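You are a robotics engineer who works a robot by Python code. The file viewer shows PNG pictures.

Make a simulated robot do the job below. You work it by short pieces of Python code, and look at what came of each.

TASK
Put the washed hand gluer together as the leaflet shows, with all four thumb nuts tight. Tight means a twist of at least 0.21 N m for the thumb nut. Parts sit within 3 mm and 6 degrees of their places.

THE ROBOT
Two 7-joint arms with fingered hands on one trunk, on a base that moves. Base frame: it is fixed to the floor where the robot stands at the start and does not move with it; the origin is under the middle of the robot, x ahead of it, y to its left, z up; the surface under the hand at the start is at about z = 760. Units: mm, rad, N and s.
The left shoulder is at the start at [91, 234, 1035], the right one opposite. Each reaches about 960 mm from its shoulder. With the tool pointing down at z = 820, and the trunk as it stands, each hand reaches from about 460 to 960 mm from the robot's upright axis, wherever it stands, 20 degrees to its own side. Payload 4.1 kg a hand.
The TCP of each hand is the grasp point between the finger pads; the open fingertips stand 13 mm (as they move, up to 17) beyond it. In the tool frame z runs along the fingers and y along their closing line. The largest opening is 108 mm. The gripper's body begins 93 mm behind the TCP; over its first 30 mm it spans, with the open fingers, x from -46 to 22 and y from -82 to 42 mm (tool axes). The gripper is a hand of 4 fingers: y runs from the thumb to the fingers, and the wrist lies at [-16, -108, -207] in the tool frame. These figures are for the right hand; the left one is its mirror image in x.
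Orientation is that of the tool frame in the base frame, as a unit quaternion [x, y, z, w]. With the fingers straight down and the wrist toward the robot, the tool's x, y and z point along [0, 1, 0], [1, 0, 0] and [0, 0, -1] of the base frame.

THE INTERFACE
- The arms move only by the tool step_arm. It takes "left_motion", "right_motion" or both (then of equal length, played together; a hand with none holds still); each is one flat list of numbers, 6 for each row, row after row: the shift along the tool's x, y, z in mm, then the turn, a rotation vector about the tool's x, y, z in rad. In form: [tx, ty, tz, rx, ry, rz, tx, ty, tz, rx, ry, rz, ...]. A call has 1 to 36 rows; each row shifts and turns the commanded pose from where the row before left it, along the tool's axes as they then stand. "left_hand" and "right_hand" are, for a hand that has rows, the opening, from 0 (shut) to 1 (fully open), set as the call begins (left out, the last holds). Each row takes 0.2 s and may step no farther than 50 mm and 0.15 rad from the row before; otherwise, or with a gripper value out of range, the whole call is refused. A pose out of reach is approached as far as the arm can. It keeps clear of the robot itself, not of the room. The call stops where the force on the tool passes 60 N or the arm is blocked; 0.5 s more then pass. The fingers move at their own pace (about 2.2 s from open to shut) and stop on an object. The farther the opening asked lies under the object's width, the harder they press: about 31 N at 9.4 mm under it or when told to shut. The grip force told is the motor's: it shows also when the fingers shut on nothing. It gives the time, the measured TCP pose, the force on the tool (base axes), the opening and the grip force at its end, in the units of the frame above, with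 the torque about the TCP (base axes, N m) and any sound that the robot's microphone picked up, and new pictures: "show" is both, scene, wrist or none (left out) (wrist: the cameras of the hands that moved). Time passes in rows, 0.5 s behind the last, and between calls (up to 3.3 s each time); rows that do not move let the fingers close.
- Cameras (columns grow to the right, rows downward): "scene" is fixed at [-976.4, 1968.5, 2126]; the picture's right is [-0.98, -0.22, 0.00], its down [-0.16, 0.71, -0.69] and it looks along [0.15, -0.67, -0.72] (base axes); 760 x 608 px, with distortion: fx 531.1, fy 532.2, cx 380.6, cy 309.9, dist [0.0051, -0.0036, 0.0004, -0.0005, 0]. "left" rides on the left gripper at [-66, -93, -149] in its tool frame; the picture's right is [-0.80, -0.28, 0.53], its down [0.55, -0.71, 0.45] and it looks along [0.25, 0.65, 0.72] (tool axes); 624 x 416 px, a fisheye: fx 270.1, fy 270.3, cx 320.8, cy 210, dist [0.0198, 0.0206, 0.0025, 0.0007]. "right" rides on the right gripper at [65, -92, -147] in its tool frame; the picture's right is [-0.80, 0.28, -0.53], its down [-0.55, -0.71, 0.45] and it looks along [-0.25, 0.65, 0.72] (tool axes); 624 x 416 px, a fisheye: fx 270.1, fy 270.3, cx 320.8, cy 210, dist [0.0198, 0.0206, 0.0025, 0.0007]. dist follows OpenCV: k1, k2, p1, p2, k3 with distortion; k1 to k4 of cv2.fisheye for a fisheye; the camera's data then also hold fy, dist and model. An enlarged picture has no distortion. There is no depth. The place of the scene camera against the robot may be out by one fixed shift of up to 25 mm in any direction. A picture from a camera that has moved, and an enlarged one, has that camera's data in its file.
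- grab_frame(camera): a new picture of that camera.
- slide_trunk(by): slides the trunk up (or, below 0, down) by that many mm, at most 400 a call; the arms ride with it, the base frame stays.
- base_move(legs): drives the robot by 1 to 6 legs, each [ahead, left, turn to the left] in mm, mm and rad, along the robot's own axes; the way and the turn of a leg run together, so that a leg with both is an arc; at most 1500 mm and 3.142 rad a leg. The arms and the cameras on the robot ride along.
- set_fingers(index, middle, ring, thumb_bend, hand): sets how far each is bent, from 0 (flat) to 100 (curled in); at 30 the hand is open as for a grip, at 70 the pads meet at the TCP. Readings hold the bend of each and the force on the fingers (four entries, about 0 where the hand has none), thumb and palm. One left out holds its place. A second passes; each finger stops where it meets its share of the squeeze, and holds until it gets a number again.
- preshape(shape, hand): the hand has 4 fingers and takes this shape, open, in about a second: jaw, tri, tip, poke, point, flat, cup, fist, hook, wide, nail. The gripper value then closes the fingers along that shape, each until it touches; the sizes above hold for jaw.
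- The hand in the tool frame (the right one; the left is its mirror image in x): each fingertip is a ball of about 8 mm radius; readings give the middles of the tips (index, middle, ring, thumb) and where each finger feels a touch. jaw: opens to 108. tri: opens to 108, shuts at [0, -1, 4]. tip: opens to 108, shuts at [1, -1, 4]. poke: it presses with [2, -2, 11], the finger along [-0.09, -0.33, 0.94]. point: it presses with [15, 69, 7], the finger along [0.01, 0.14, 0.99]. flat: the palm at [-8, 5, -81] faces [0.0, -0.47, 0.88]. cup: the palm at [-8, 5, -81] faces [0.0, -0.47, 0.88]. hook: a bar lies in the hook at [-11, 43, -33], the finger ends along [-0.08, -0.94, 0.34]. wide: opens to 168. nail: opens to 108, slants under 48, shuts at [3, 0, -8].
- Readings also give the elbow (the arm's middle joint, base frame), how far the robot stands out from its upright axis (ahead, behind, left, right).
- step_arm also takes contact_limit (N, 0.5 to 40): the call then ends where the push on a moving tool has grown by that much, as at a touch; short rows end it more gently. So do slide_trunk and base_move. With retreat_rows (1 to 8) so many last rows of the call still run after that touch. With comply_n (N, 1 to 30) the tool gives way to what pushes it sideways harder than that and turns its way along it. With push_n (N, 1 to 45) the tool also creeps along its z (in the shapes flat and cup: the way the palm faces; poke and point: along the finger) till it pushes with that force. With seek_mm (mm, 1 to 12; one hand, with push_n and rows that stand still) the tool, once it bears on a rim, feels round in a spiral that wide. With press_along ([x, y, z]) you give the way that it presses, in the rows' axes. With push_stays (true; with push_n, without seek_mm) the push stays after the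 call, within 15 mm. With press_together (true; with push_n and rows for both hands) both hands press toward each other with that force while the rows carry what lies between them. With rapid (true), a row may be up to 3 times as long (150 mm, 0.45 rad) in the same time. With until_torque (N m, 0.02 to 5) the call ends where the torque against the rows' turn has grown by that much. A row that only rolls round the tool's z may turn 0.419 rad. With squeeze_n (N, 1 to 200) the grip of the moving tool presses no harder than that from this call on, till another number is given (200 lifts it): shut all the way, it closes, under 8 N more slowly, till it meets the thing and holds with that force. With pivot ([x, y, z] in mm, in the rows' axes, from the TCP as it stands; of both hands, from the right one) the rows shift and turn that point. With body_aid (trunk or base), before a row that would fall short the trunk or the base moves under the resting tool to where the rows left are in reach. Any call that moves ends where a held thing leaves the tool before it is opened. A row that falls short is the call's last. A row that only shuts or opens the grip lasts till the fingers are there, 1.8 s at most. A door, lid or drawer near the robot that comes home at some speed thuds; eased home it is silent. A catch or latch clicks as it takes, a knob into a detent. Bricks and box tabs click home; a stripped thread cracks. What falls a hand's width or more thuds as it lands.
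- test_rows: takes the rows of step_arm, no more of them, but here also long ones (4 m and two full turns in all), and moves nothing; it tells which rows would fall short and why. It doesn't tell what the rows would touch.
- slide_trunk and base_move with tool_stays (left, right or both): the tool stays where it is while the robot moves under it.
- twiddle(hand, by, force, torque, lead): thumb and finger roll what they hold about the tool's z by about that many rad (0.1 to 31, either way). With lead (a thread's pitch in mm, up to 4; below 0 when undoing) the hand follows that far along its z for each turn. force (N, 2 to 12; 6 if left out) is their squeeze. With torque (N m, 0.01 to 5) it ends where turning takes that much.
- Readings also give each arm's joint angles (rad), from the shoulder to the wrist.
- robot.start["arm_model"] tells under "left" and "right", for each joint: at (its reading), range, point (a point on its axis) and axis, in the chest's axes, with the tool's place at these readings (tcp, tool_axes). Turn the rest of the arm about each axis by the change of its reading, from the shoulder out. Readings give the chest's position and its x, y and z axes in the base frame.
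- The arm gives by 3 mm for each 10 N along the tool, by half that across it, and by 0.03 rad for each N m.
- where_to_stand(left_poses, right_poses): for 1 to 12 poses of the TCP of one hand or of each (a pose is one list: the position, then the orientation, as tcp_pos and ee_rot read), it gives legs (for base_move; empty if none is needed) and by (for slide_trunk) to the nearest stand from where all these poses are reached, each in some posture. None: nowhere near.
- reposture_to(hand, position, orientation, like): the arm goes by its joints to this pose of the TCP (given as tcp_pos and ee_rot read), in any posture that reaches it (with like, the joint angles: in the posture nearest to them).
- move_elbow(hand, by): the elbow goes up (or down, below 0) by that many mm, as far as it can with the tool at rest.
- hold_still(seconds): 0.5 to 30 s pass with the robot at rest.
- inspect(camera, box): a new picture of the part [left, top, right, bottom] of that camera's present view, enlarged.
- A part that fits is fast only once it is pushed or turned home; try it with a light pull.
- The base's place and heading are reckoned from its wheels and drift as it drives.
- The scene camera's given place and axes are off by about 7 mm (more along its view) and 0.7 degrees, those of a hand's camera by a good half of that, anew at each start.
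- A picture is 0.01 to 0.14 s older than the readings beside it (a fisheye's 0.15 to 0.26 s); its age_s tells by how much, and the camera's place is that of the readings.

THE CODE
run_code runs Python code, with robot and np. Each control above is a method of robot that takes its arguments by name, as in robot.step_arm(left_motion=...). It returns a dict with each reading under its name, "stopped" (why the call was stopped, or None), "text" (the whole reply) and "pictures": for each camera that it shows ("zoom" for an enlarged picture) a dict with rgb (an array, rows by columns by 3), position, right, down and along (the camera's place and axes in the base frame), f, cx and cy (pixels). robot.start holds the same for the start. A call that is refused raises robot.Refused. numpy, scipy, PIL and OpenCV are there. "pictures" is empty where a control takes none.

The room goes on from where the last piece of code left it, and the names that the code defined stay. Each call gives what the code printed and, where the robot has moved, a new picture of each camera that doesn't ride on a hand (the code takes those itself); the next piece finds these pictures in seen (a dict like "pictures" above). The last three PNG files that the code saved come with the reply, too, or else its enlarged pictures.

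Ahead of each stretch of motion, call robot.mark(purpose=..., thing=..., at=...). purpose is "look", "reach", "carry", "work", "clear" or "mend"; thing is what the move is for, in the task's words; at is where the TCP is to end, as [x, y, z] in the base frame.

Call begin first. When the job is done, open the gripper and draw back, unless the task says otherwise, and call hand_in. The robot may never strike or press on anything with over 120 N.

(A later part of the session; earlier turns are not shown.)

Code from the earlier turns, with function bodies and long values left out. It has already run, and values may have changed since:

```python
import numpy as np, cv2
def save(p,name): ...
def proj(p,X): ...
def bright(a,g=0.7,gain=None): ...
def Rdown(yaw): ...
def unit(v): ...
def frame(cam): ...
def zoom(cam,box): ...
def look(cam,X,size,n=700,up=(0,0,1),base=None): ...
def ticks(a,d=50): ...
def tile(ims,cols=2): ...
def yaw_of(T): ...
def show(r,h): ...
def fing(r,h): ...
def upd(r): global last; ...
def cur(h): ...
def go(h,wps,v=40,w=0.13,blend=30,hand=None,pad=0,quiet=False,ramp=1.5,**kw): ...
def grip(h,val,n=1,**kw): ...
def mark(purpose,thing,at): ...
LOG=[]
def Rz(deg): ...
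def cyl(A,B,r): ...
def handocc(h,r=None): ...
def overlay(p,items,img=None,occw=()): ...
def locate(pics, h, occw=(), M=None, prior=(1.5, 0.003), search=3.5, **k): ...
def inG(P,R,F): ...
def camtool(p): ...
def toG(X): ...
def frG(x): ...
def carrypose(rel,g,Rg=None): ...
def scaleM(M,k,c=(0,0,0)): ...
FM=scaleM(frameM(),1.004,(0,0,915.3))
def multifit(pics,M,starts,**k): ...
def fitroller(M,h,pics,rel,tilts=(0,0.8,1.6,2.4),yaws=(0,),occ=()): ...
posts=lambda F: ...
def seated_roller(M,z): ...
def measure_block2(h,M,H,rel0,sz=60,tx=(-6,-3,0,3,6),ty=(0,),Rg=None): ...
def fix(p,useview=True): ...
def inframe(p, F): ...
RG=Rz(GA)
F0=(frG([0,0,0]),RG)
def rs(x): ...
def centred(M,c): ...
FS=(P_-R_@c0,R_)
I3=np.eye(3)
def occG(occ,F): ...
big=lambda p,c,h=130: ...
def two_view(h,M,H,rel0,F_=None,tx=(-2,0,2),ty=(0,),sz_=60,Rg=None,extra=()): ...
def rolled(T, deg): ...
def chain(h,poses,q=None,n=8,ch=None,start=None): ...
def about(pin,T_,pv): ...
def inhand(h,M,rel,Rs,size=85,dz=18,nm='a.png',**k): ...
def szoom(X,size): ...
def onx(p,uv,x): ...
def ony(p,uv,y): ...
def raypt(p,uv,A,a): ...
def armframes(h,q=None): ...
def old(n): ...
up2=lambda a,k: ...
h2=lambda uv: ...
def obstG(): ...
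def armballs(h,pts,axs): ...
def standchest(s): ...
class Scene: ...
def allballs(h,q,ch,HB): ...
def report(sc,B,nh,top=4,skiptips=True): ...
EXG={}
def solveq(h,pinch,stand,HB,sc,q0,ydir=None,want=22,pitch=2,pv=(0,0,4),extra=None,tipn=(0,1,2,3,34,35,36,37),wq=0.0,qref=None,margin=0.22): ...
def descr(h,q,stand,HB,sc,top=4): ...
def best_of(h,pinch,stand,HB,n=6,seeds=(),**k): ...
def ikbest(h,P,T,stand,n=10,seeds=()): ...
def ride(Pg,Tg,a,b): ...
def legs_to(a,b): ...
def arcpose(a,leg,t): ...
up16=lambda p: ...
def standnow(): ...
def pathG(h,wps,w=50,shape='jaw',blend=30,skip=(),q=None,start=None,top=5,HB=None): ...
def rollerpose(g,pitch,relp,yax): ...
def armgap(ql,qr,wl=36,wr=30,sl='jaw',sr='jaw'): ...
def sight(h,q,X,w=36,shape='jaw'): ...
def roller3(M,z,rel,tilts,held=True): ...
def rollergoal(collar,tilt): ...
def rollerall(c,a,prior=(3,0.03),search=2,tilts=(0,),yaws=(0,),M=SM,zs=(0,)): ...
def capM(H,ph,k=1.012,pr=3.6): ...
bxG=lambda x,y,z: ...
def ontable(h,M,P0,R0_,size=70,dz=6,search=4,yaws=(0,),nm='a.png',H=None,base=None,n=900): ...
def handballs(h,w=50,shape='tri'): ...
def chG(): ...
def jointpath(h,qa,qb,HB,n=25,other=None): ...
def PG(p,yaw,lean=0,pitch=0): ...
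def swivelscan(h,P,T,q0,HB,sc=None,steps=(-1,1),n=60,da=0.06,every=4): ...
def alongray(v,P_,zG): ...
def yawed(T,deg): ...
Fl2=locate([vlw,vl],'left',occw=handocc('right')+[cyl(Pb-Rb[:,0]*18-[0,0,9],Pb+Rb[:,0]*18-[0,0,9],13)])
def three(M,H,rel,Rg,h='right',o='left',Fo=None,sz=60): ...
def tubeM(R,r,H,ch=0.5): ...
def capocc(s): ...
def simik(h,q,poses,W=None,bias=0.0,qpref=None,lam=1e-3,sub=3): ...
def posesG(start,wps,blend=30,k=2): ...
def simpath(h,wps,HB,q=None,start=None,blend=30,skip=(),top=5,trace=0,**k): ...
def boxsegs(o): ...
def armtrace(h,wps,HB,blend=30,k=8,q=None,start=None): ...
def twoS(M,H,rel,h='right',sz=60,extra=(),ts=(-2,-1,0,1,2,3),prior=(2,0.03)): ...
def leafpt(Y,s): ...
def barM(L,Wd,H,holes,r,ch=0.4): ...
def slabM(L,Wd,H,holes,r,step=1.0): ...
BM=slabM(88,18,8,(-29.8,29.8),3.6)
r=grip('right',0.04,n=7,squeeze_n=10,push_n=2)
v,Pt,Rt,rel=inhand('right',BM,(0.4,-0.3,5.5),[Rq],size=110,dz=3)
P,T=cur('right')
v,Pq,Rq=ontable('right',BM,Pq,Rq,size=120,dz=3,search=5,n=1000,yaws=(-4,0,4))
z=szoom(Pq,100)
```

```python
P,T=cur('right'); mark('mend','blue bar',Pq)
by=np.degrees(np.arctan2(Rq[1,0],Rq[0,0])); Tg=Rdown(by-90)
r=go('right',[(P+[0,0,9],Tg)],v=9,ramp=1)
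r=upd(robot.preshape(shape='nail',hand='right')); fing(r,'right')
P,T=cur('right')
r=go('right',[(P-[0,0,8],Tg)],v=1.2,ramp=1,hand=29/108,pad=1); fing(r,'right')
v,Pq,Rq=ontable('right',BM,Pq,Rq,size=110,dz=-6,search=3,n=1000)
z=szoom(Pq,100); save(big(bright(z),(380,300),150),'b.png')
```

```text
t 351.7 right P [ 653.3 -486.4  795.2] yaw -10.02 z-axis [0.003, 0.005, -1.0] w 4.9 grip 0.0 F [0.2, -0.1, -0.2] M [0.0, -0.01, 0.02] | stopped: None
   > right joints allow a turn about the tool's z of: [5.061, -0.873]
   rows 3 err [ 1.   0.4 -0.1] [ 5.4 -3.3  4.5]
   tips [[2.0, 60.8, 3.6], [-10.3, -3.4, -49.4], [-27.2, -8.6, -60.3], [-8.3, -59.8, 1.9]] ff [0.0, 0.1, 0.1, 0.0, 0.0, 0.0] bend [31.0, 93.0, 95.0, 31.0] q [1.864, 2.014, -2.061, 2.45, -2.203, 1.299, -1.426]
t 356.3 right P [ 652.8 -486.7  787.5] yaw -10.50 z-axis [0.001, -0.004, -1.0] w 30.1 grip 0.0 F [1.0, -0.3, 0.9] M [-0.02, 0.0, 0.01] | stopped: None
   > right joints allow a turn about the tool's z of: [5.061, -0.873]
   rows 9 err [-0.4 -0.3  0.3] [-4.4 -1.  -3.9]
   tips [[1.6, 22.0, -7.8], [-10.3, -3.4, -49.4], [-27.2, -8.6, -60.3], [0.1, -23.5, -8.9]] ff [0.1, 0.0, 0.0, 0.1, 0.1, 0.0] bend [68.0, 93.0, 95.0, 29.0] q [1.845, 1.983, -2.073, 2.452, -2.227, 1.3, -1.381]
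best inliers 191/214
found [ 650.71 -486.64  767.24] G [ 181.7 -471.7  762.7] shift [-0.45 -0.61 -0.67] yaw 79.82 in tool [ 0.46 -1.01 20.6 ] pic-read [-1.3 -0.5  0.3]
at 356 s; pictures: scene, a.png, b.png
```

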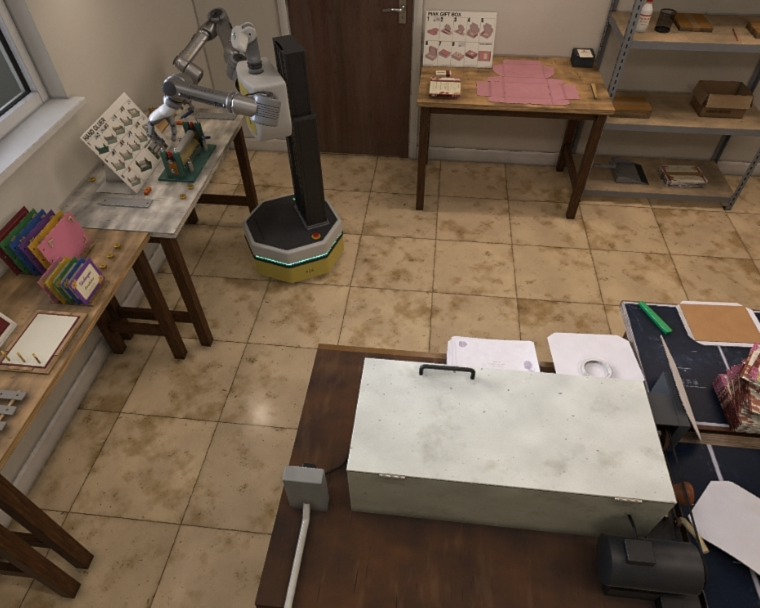

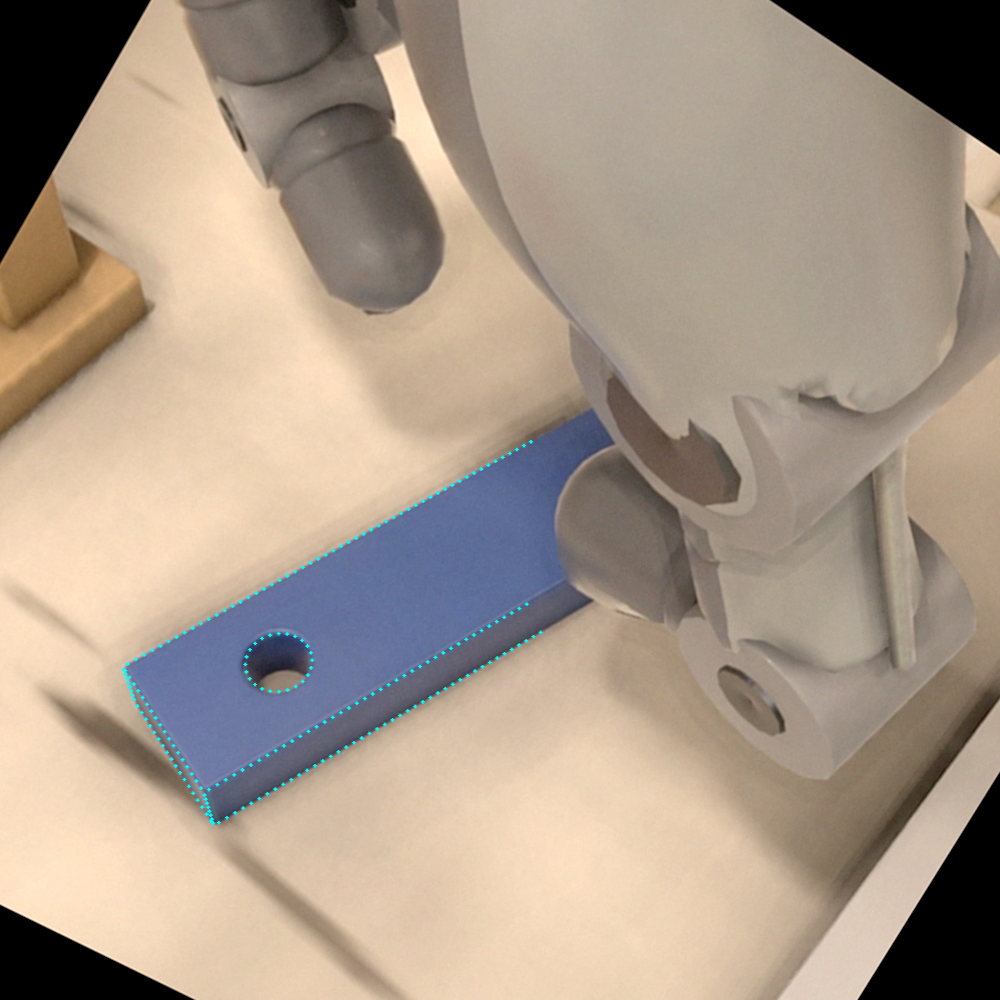

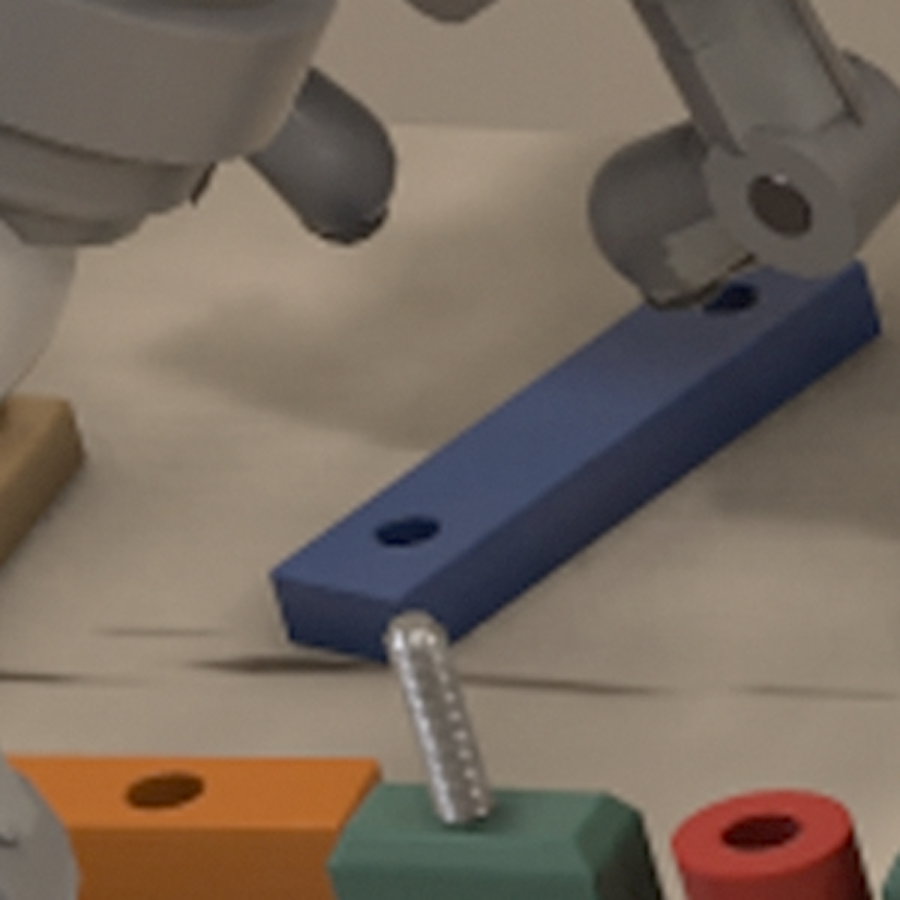

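```python
P,T=cur('right')
r=go('right',[(P+T@[-0.5,-0.5,0]-[0,0,22],T)],v=8,ramp=1,quiet=True)
P,T=cur('right')
r=go('right',[(P-[0,0,9],T)],v=2.5,ramp=1,contact_limit=2.5); fing(r,'right')
r=grip('right',0.0,n=8,squeeze_n=6,push_n=3); print(r.get('right_touch'))
P,T=cur('right')
v,Pt,Rt,rel=inhand('right',BM,(1,-1,-7),[Rq],size=110,dz=3)
print(np.round(Rt[:,2],3),toG(Pt))
z=szoom(Pq,100); save(big(bright(z),(380,300),120),'b.png')
```

```text
t 358.9 right P [ 651.9 -487.5  760. ] yaw -10.50 z-axis [0.004, -0.005, -1.0] w 28.8 grip 0.0 F [-0.1, -1.1, 1.2] M [-0.06, -0.02, 0.0] | stopped: stopped in row 5 (right hand): the force on the tool changed by as much as was asked; the commanded pose now lies on the row's line, as far along as the tool got
   > right joints allow a turn about the tool's z of: [5.061, -0.873]
   > stopped in row 5 (right hand): the force on the tool changed by as much as was asked; the commanded pose now lies on the row's line, as far along as the tool got
   rows 5 err [-0.5 -0.2  3.5] [-0.3 -2.8  0. ]
   tips [[0.7, 22.4, -6.9], [-10.3, -3.4, -49.4], [-27.2, -8.6, -60.3], [0.1, -23.5, -8.9]] ff [1.4, 0.0, 0.0, 0.0, 0.0, 0.0] bend [68.0, 93.0, 95.0, 30.0] q [1.777, 1.92, -2.108, 2.45, -2.313, 1.262, -1.278]
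t 362.1 right P [ 651.6 -487.2  760.3] yaw -10.50 z-axis [0.004, -0.005, -1.0] w 15.1 grip 6.4 F [1.2, -0.3, 2.7] M [-0.02, -0.04, 0.0] | stopped: None
   > right joints allow a turn about the tool's z of: [5.061, -0.873]
   tips [[3.6, 14.1, -7.3], [-8.7, -3.3, -62.6], [-26.9, -4.4, -70.7], [1.2, -14.8, -9.2]] ff [8.1, 0.0, 0.0, 0.1, 5.8, 0.0] bend [72.0, 100.0, 100.0, 29.0] q [1.773, 1.918, -2.108, 2.45, -2.316, 1.26, -1.274]
[[4.2, 10.1, -5.9], None, None, [1.5, -9.0, -8.3]]
best inliers 171/199
in tool [ 0.62 -0.03 -8.21] rot vs first [1.39 0.09 0.43]
[ 0.03 -0.    1.  ] [ 180.78 -471.63  763.79]
at 362 s; pictures: scene, a.png, b.png
```

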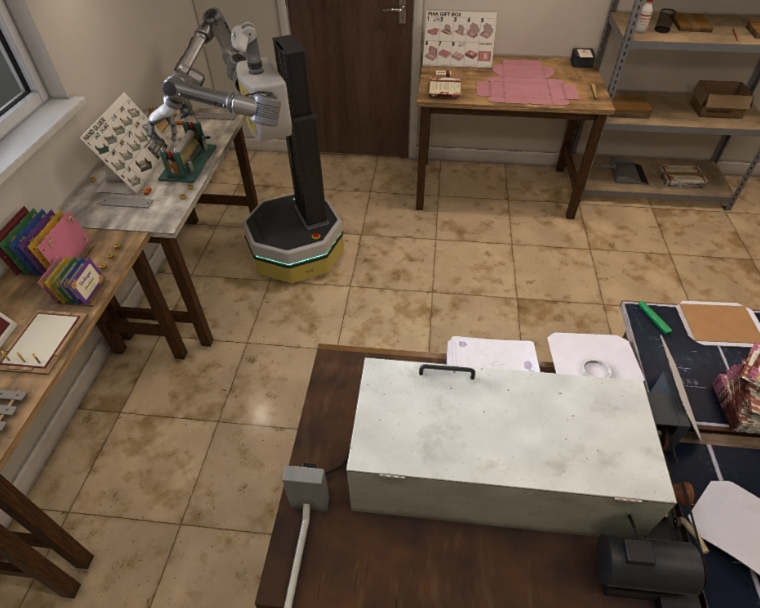

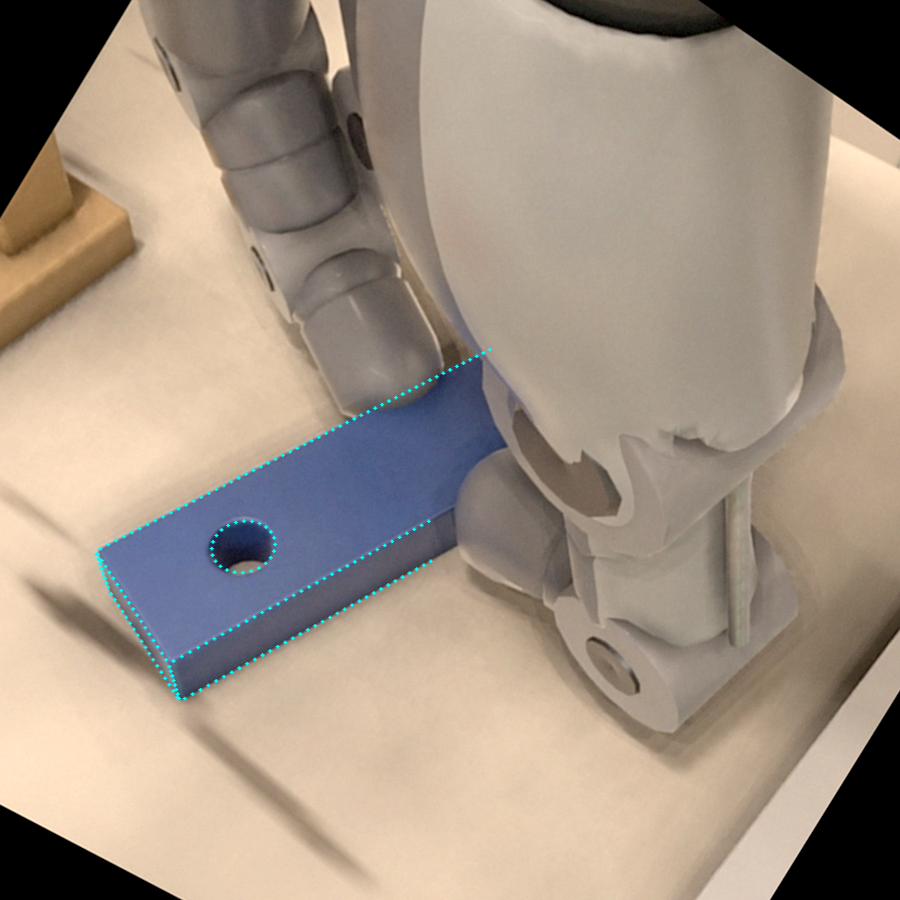

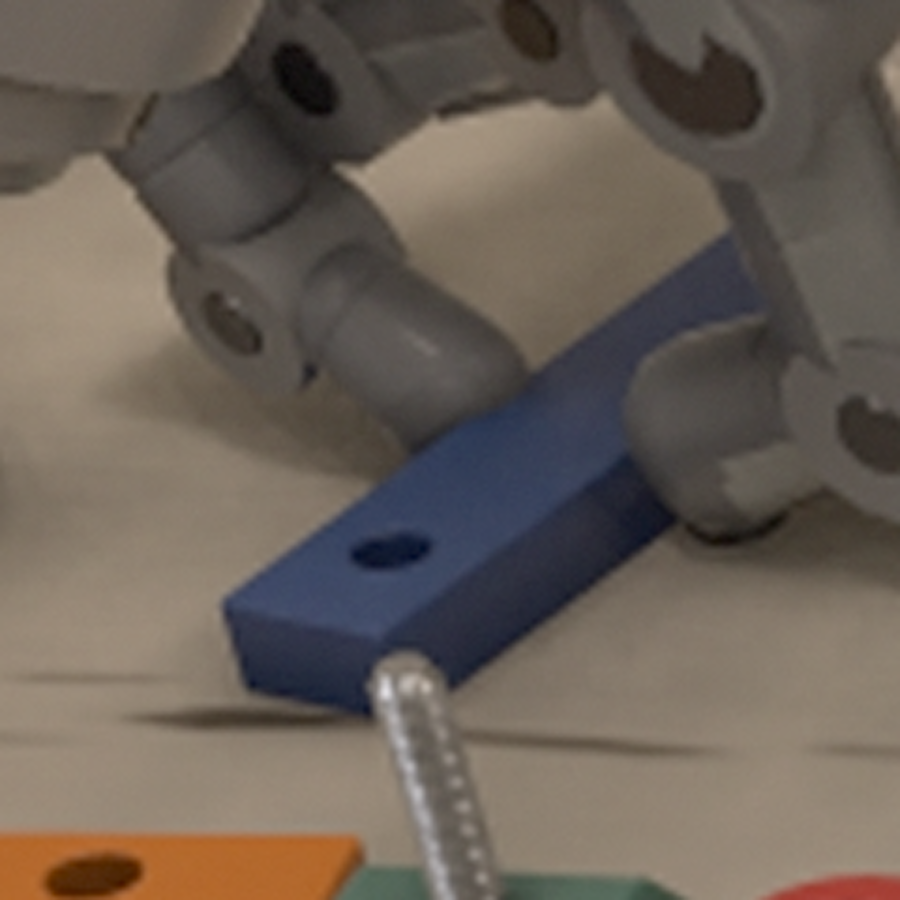

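```python
P,T=cur('right'); mark('carry','blue bar',frG((0,134.8,895)))
r=go('right',[(P+[0,0,16],T)],v=8,ramp=1,pad=1); fing(r,'right'); print(r.get('right_touch'))
v,Pt,Rt,rel=inhand('right',BM,rel[0],[Rt],size=110,dz=3)
print(np.round(Rt[:,2],3),toG(Pt))
z=szoom(Pq,100); save(big(bright(z),(380,280),120),'b.png')
```

```text
t 363.2 right P [ 652.3 -486.3  775.2] yaw -10.50 z-axis [0.001, -0.004, -1.0] w 14.7 grip 5.8 F [0.1, 0.0, -0.9] M [0.02, -0.02, 0.02] | stopped: None
   > right joints allow a turn about the tool's z of: [5.061, -0.873]
   rows 5 err [ 0.7  0.9 -1.1] [ 0.3  2.8 -0. ]
   tips [[2.9, 14.7, -7.6], [-8.7, -3.3, -62.6], [-26.9, -4.4, -70.7], [1.2, -14.8, -9.2]] ff [5.0, 0.0, 0.0, 0.0, 4.8, 0.0] bend [72.0, 100.0, 100.0, 29.0] q [1.796, 1.953, -2.072, 2.452, -2.265, 1.281, -1.332]
[[2.1, 9.1, -7.8], None, None, [0.9, -8.8, -7.8]]
best inliers 182/198
in tool [ 0.56  0.47 -6.92] rot vs first [-0.31 -0.52 -0.38]
[ 0.03 -0.01  1.  ] [ 183.53 -470.28  778.05]
at 363 s; pictures: scene, a.png, b.png
```

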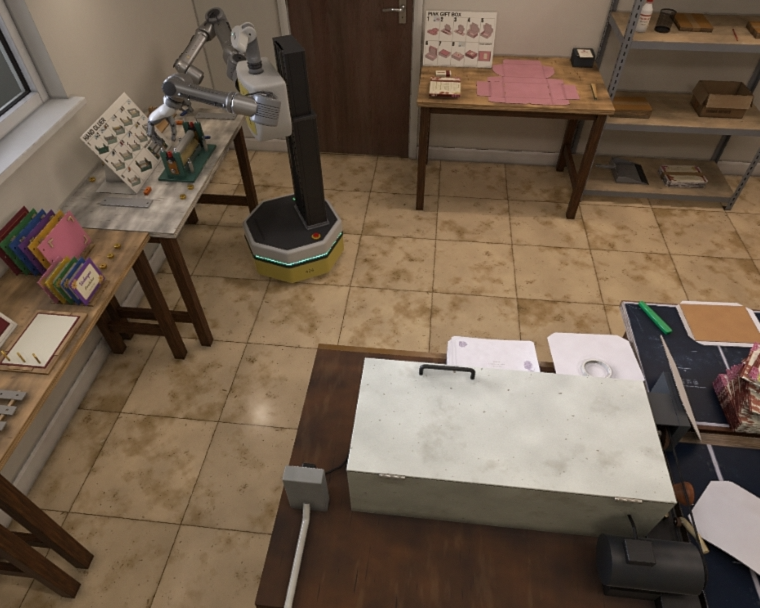

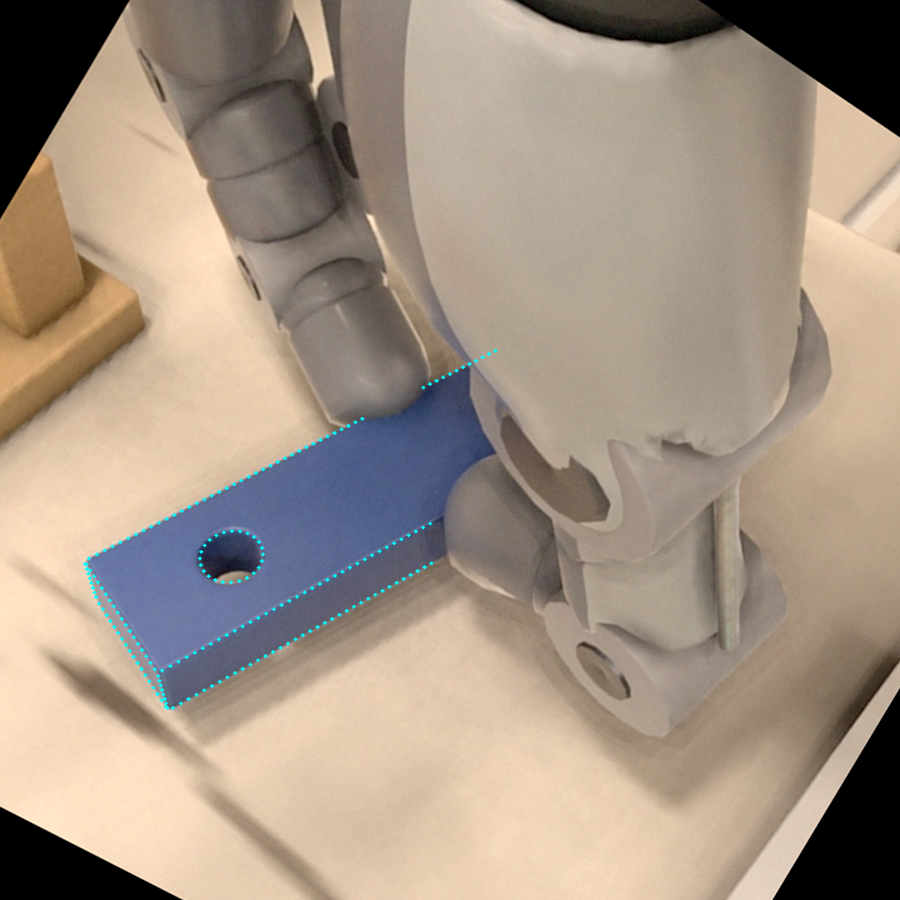

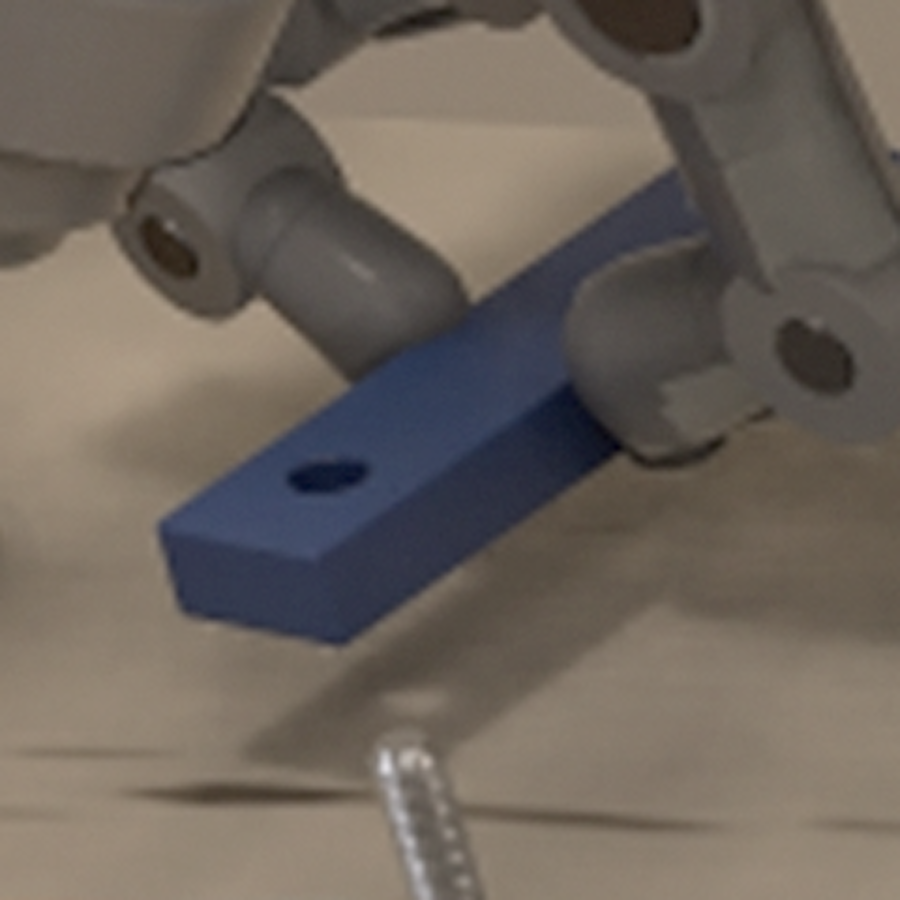

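```python
r=upd(robot.hold_still(seconds=2.0)); show(r,'right'); fing(r,'right'); print(r.get('right_touch'))
v,Pt,Rt,rel=inhand('right',BM,rel[0],[Rt],size=110,dz=3)
print(np.round(Rt[:,2],3),toG(Pt))
```

```text
t 365.2 right P [ 652.2 -486.5  775. ] yaw -10.50 z-axis [0.001, -0.004, -1.0] w 13.9 grip 6.1 F [0.3, 0.3, -1.5] M [0.0, 0.02, 0.01] | stopped: None
   tips [[2.9, 14.7, -7.6], [-8.3, -1.3, -63.8], [-26.9, -4.4, -70.7], [1.2, -14.8, -9.2]] ff [4.8, 0.1, 0.0, 0.1, 4.7, 0.0] bend [72.0, 100.0, 100.0, 29.0] q [1.796, 1.953, -2.073, 2.452, -2.265, 1.281, -1.332]
[[2.0, 9.1, -8.0], None, None, [0.3, -8.6, -8.0]]
best inliers 184/197
in tool [ 0.5   0.56 -6.5 ] rot vs first [-0.93 -0.1   0.12]
[ 0.01 -0.01  1.  ] [ 183.49 -470.49  777.4 ]
at 365 s; pictures: scene, a.png
```

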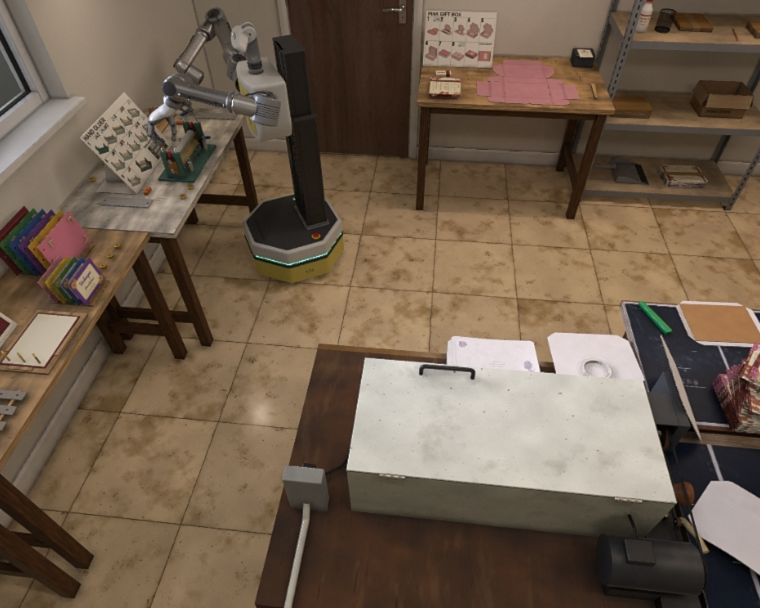

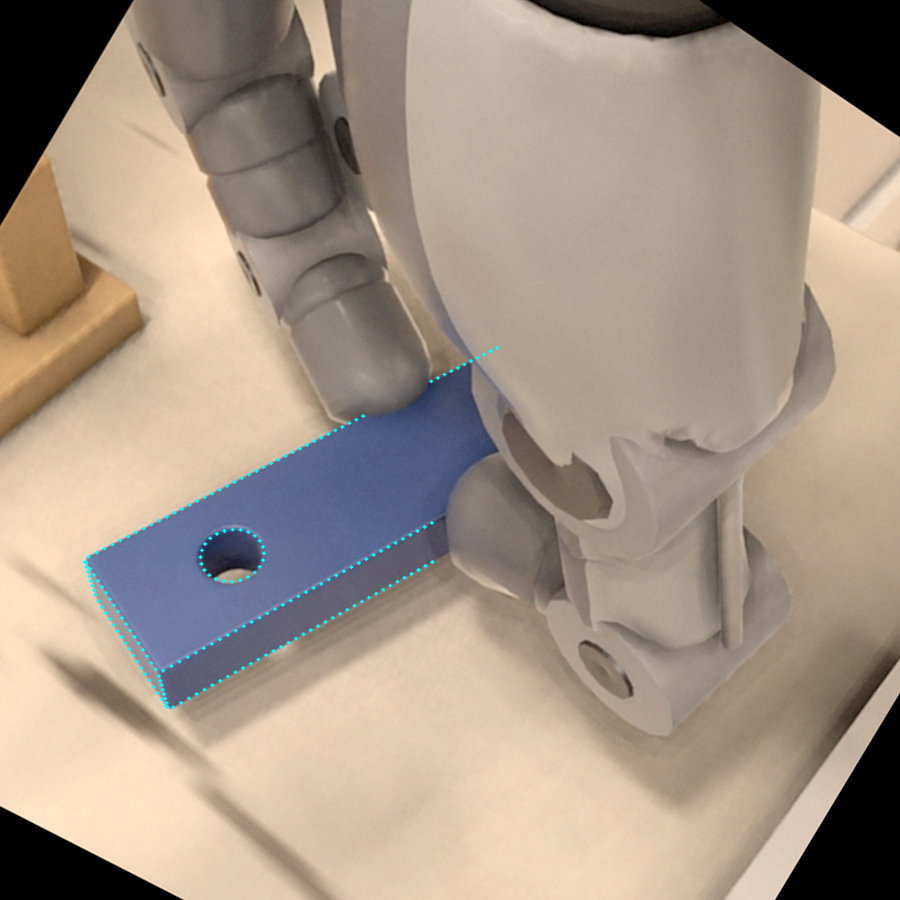

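```python
f=frame('right'); c=proj(fix(f),Pt+Rt[:,0]*12)[0]; bx_=[c[0]-52,c[1]-35,c[0]+52,c[1]+35]
za=zoom('right',bx_); r=upd(robot.hold_still(seconds=2.0)); zb=zoom('right',bx_); print(r['right_width'],r['right_wrist_force'],r['right_finger forces'])
def shift(a,b,c,hw=30):
    A=cv2.GaussianBlur(np.asarray(a['rgb']).astype(np.float32).mean(2),(0,0),1.5); B=cv2.GaussianBlur(np.asarray(b['rgb']).astype(np.float32).mean(2),(0,0),1.5)
    x,y=int(c[0]),int(c[1]); m=cv2.matchTemplate(B[y-hw-10:y+hw+10,x-hw-10:x+hw+10],A[y-hw:y+hw,x-hw:x+hw],cv2.TM_CCOEFF_NORMED); j,i=np.unravel_index(m.argmax(),m.shape)
    sub=lambda u,v_,w_:0.5*(u-w_)/(u-2*v_+w_)
    return np.round([i-10+sub(*m[j,i-1:i+2]),j-10+sub(*m[j-1:j+2,i])],2)
zf=fix(za)
for nm,X in (('hole',Pt+Rt[:,0]*29.8),('corner',Pt+Rt[:,0]*44+Rt[:,1]*9),('edge',Pt+Rt[:,0]*12+Rt[:,1]*9)):
    p_=proj(zf,X)[0]
    try: print(nm,np.round(p_),shift(za,zb,p_),'px/mm',np.linalg.norm(proj(zf,X-[0,0,1])[0]-p_))
    except Exception as e: print(nm,p_,'n/a')
save(tile([bright(za),bright(zb)]),'a.png')
```

```text
14.0 [0.1, 0.1, -1.5] [4.9, 0.0, 0.1, 0.0, 4.7, 0.0]
hole [194. 227.] [ 0.36 -0.49] px/mm 4.95662325291138
corner [ 57. 224.] [ 0.12 -0.48] px/mm 4.832145528136461
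edge [295. 368.] [-0.13 -0.88] px/mm 4.9748918307575165
at 367 s; pictures: scene, a.png
```

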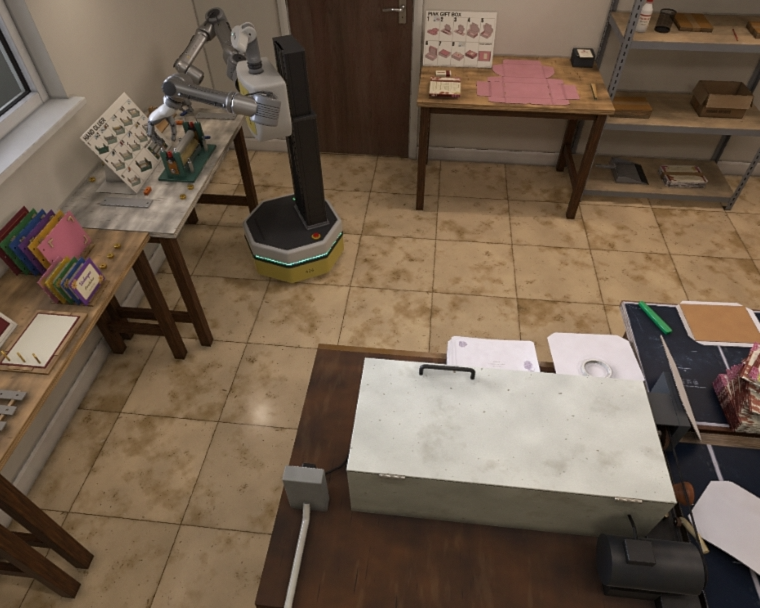

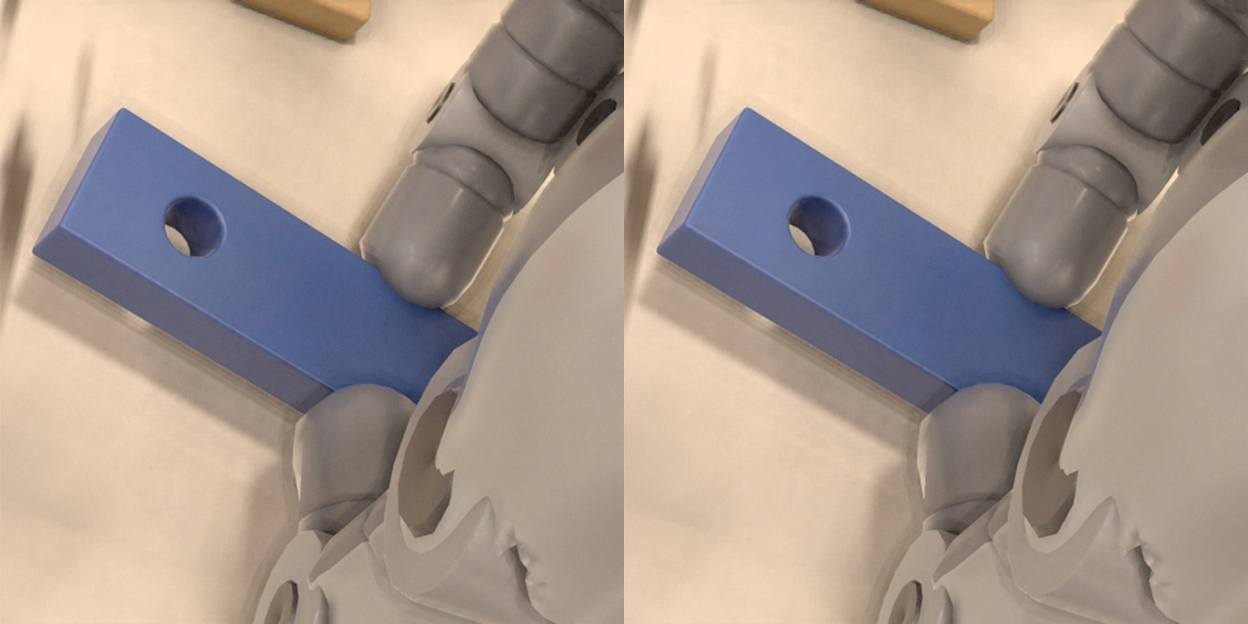

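```python
EXG.pop('bar2',None); P,T=cur('right')
Rg=Rz(180); Pg,Tg=carrypose(rel,(1.6,133.4,927.5),Rg); print(toG(Pg),yaw_of(RG.T@Tg))
w=[(P+[0,0,40],T),PG((150,-380,885),-8),PG((55,-160,965),30),(Pg+[0,-25,38],Tg),(Pg,Tg)]
HBnail=handballs('right',20,'tip'); HBnail[:,2]-=0
simpath('right',w,HBnail,blend=[20,60,60,25],top=5,skip=('table',))
r=go('right',w,v=30,w=0.12,blend=[20,60,60,25],pad=1,ramp=3); fing(r,'right'); print(r.get('right_touch'))
def barview(M,H,rel,h='right',o='left',Fo=None,sz=105,scene=True,holes=(29.8,-29.8)):
    P,T=cur(h); vb=look(h,P+T@(rel[0]+[(-10 if h=='left' else 10),0,10]),sz,1000); vw=look(h,P+T@[(-15 if h=='left' else 15),-10,60],150,900); P,T=camtool(vb)
    Pb,Rb=P+T@rel[0],T@rel[1]; oc_b=[cyl(Pb-Rb[:,0]*44-Rb[:,2]*4+Rb[:,1]*s,Pb+Rb[:,0]*44-Rb[:,2]*4+Rb[:,1]*s,6) for s in (-5,5)]
    F=locate([vw,vb],h,occw=oc_b)
    p0,r0=inG(Pb,Rb,F); vbG=inframe(vb,F); oc=occG(handocc(h),F0); d=unit(p0-vbG['position']); pics=[vbG]
    p1,r1=multifit([vbG],M,[(p0,r0)],prior=(1.5,0.03),search=2,depth=1,occw=oc)
    if Fo is not None: pics.append(inframe(look(o,frG(p0-[0,0,12]),sz+10,1000),Fo))
    if scene: pics.append(inframe(szoom(frG(p0-[0,0,H/2]),120),FS))
    p2,r2=multifit(pics,M,[(p1+d*t,r1) for t in (-2,-1,0,1,2)],prior=(2,0.03),search=0,occw=oc)
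    for nm,p_,r_ in (('hand',p1,r1),('all',p2,r2)): print(nm,np.round(p_,2),'hole feet',[np.round(p_+r_@[x,0,-H],2).tolist() for x in holes],'tilt',np.round(np.degrees(r_[:2,2]),1))
    ims=[overlay(x,[(FM,np.zeros(3),I3),(M,p2,r2)],occw=oc) for x in pics]
    if scene: ims[-1]=big(ims[-1],np.clip(proj(pics[-1],p2)[0],200,[560,407]),200)
    save(tile([cv2.resize(np.asarray(x),(900,900)) for x in ims[:2]]),'a.png')
    if len(ims)>2: save(ims[2],'b.png')
    return vb,F[0]+F[1]@p2,F[1]@r2,F
if not r['stopped']: vb,Pb,Rb,F=barview(BM,8,rel,Fo=Fl2)
```

```text
[  2.18 132.93 921.  ] 89.42130341321575
clear [(11.6, 'rail2', 6, [183, -472, 770]), (17.7, 'post+1+1', 0, [2, 133, 921]), (18.8, 'stud+1+1', 0, [2, 130, 926]), (20.3, 'post-1+1', 0, [2, 133, 921]), (22.5, 'stud-1+1', 0, [2, 128, 928])] margin 0.00 err 0.0 [ 1.89  0.59 -1.48  1.62 -1.49  0.83 -2.68]
t 373.4 right P [404.9  92.2 931.7] yaw 95.65 z-axis [0.005, 0.014, -1.0] w 0.1 grip 2.4 F [-0.1, 0.6, 0.1] M [-0.04, -0.02, 0.0] | stopped: stopped in row 29 (right hand): the held thing left the tool; the commanded pose is now the measured one
   > right joints allow a turn about the tool's z of: [1.571, -0.175]
   > stopped in row 29 (right hand): the held thing left the tool; the commanded pose is now the measured one
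   rows 29 err [-2.65 -3.13  6.17] [-1.2  5.7  1.7]
   tips [[3.0, 6.7, -6.6], [-8.9, -4.0, -50.9], [-27.5, -7.0, -59.4], [2.4, -8.3, -9.2]] ff [0.0, 0.0, 0.0, 0.1, 0.1, 0.1] bend [73.0, 93.0, 95.0, 30.0] q [1.991, 0.607, -1.604, 1.653, -1.391, 0.721, -2.681]
None
at 373 s; pictures: scene
```

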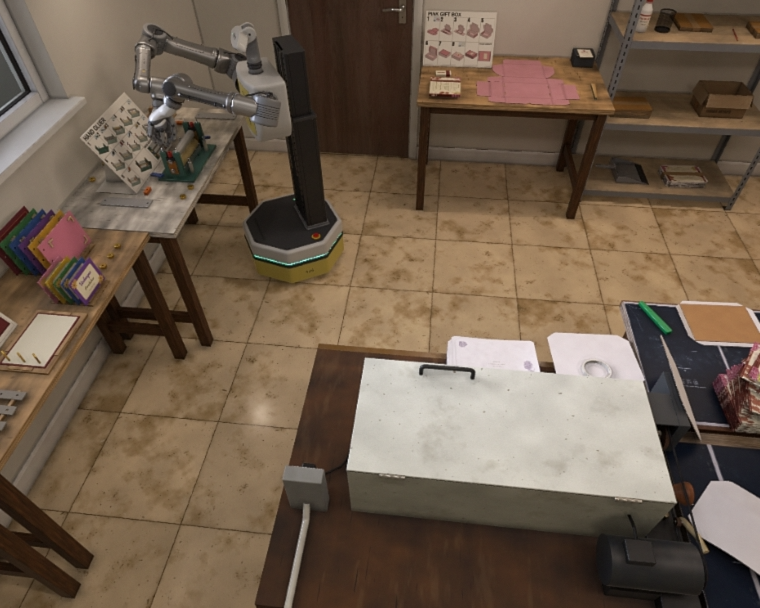

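```python
print(r['text'][-600:])
z=szoom(frG((0,120,840)),200); save(bright(z),'a.png')
vl=look('left',frG((0,120,850)),230,1000); save(bright(vl),'b.png')
f=frame('right'); save(bright(f),'c.png')
```

```text
[-8.9, -4.0, -50.9], [-27.5, -7.0, -59.4], [2.4, -8.3, -9.2]]
right_joint angles: [1.991, 0.607, -1.604, 1.653, -1.391, 0.721, -2.681]
right_elbow: [588.9, -303.5, 1220.8]
right joints allow a turn about the tool's z of: [1.571, -0.175]
trunk travel left (down, up): [-525.0, 415.0]
robot x, y, heading: [80.4, -343.6, 0.636]
stands out: [587.0, 289.0, 661.0, 332.0]
chest position: [83.3, -337.8, 1019.3]
chest axes: [[0.806, 0.5919, -0.0034], [-0.5919, 0.806, -0.0018], [0.0017, 0.0035, 1.0]]
stopped in row 29 (right hand): the held thing left the tool; the commanded pose is now the measured one
at 373 s; pictures: a.png, b.png, c.png
```

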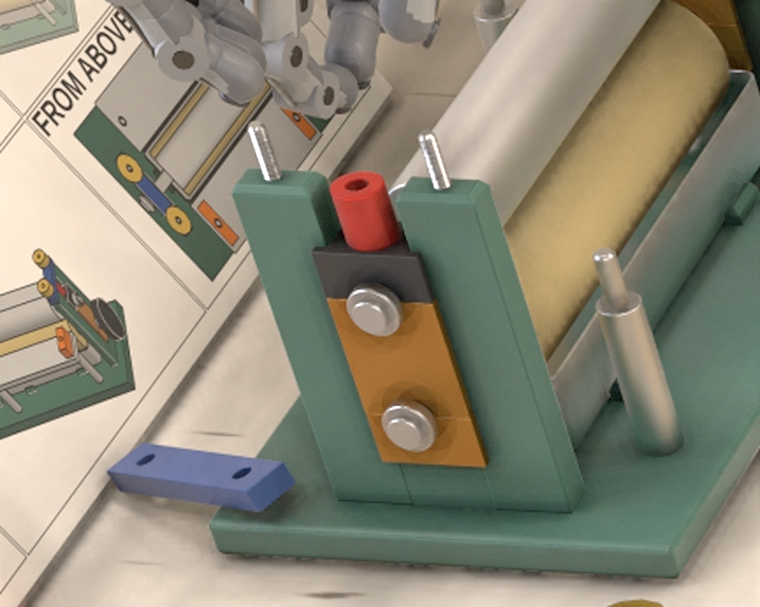

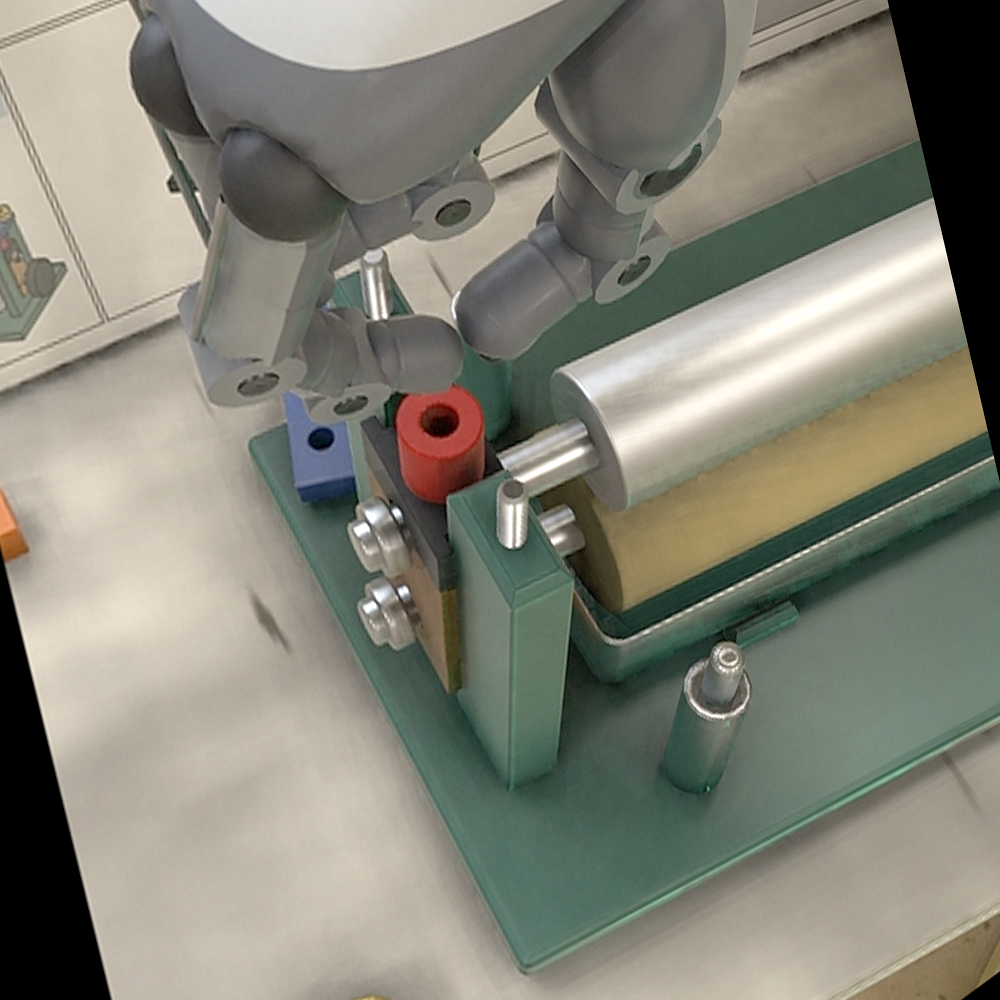

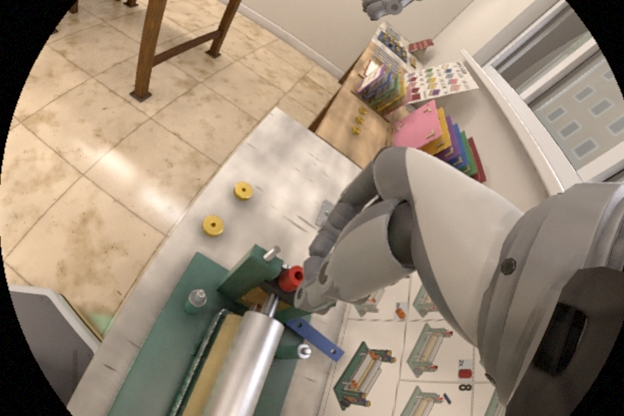

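```python
r=upd(robot.hold_still(seconds=0.5)); print([l for l in r['text'].split('\n') if 'sound' in l or 'hear' in l])
sG=inframe(szoom(frG((95,135,775)),120),FS); vlG=inframe(look('left',frG((95,135,775)),140,900),Fl2); vr=look('right',frG((95,135,775)),140,900)
Fr=locate([look('right',frG((0,110,830)),220,900)],'right'); vrG=inframe(vr,Fr)
save(tile([ticks(bright(x)) for x in (vrG,vlG)]),'a.png'); save(ticks(bright(sG)),'b.png')
```

```text
[]
frame shift [ 3.35 -2.14  0.89] sd [0.08 0.22 0.33] turn deg [-0.    0.09  0.08] sd [0.11 0.05 0.08] inl 288/702
at 374 s; pictures: scene, a.png, b.png
```

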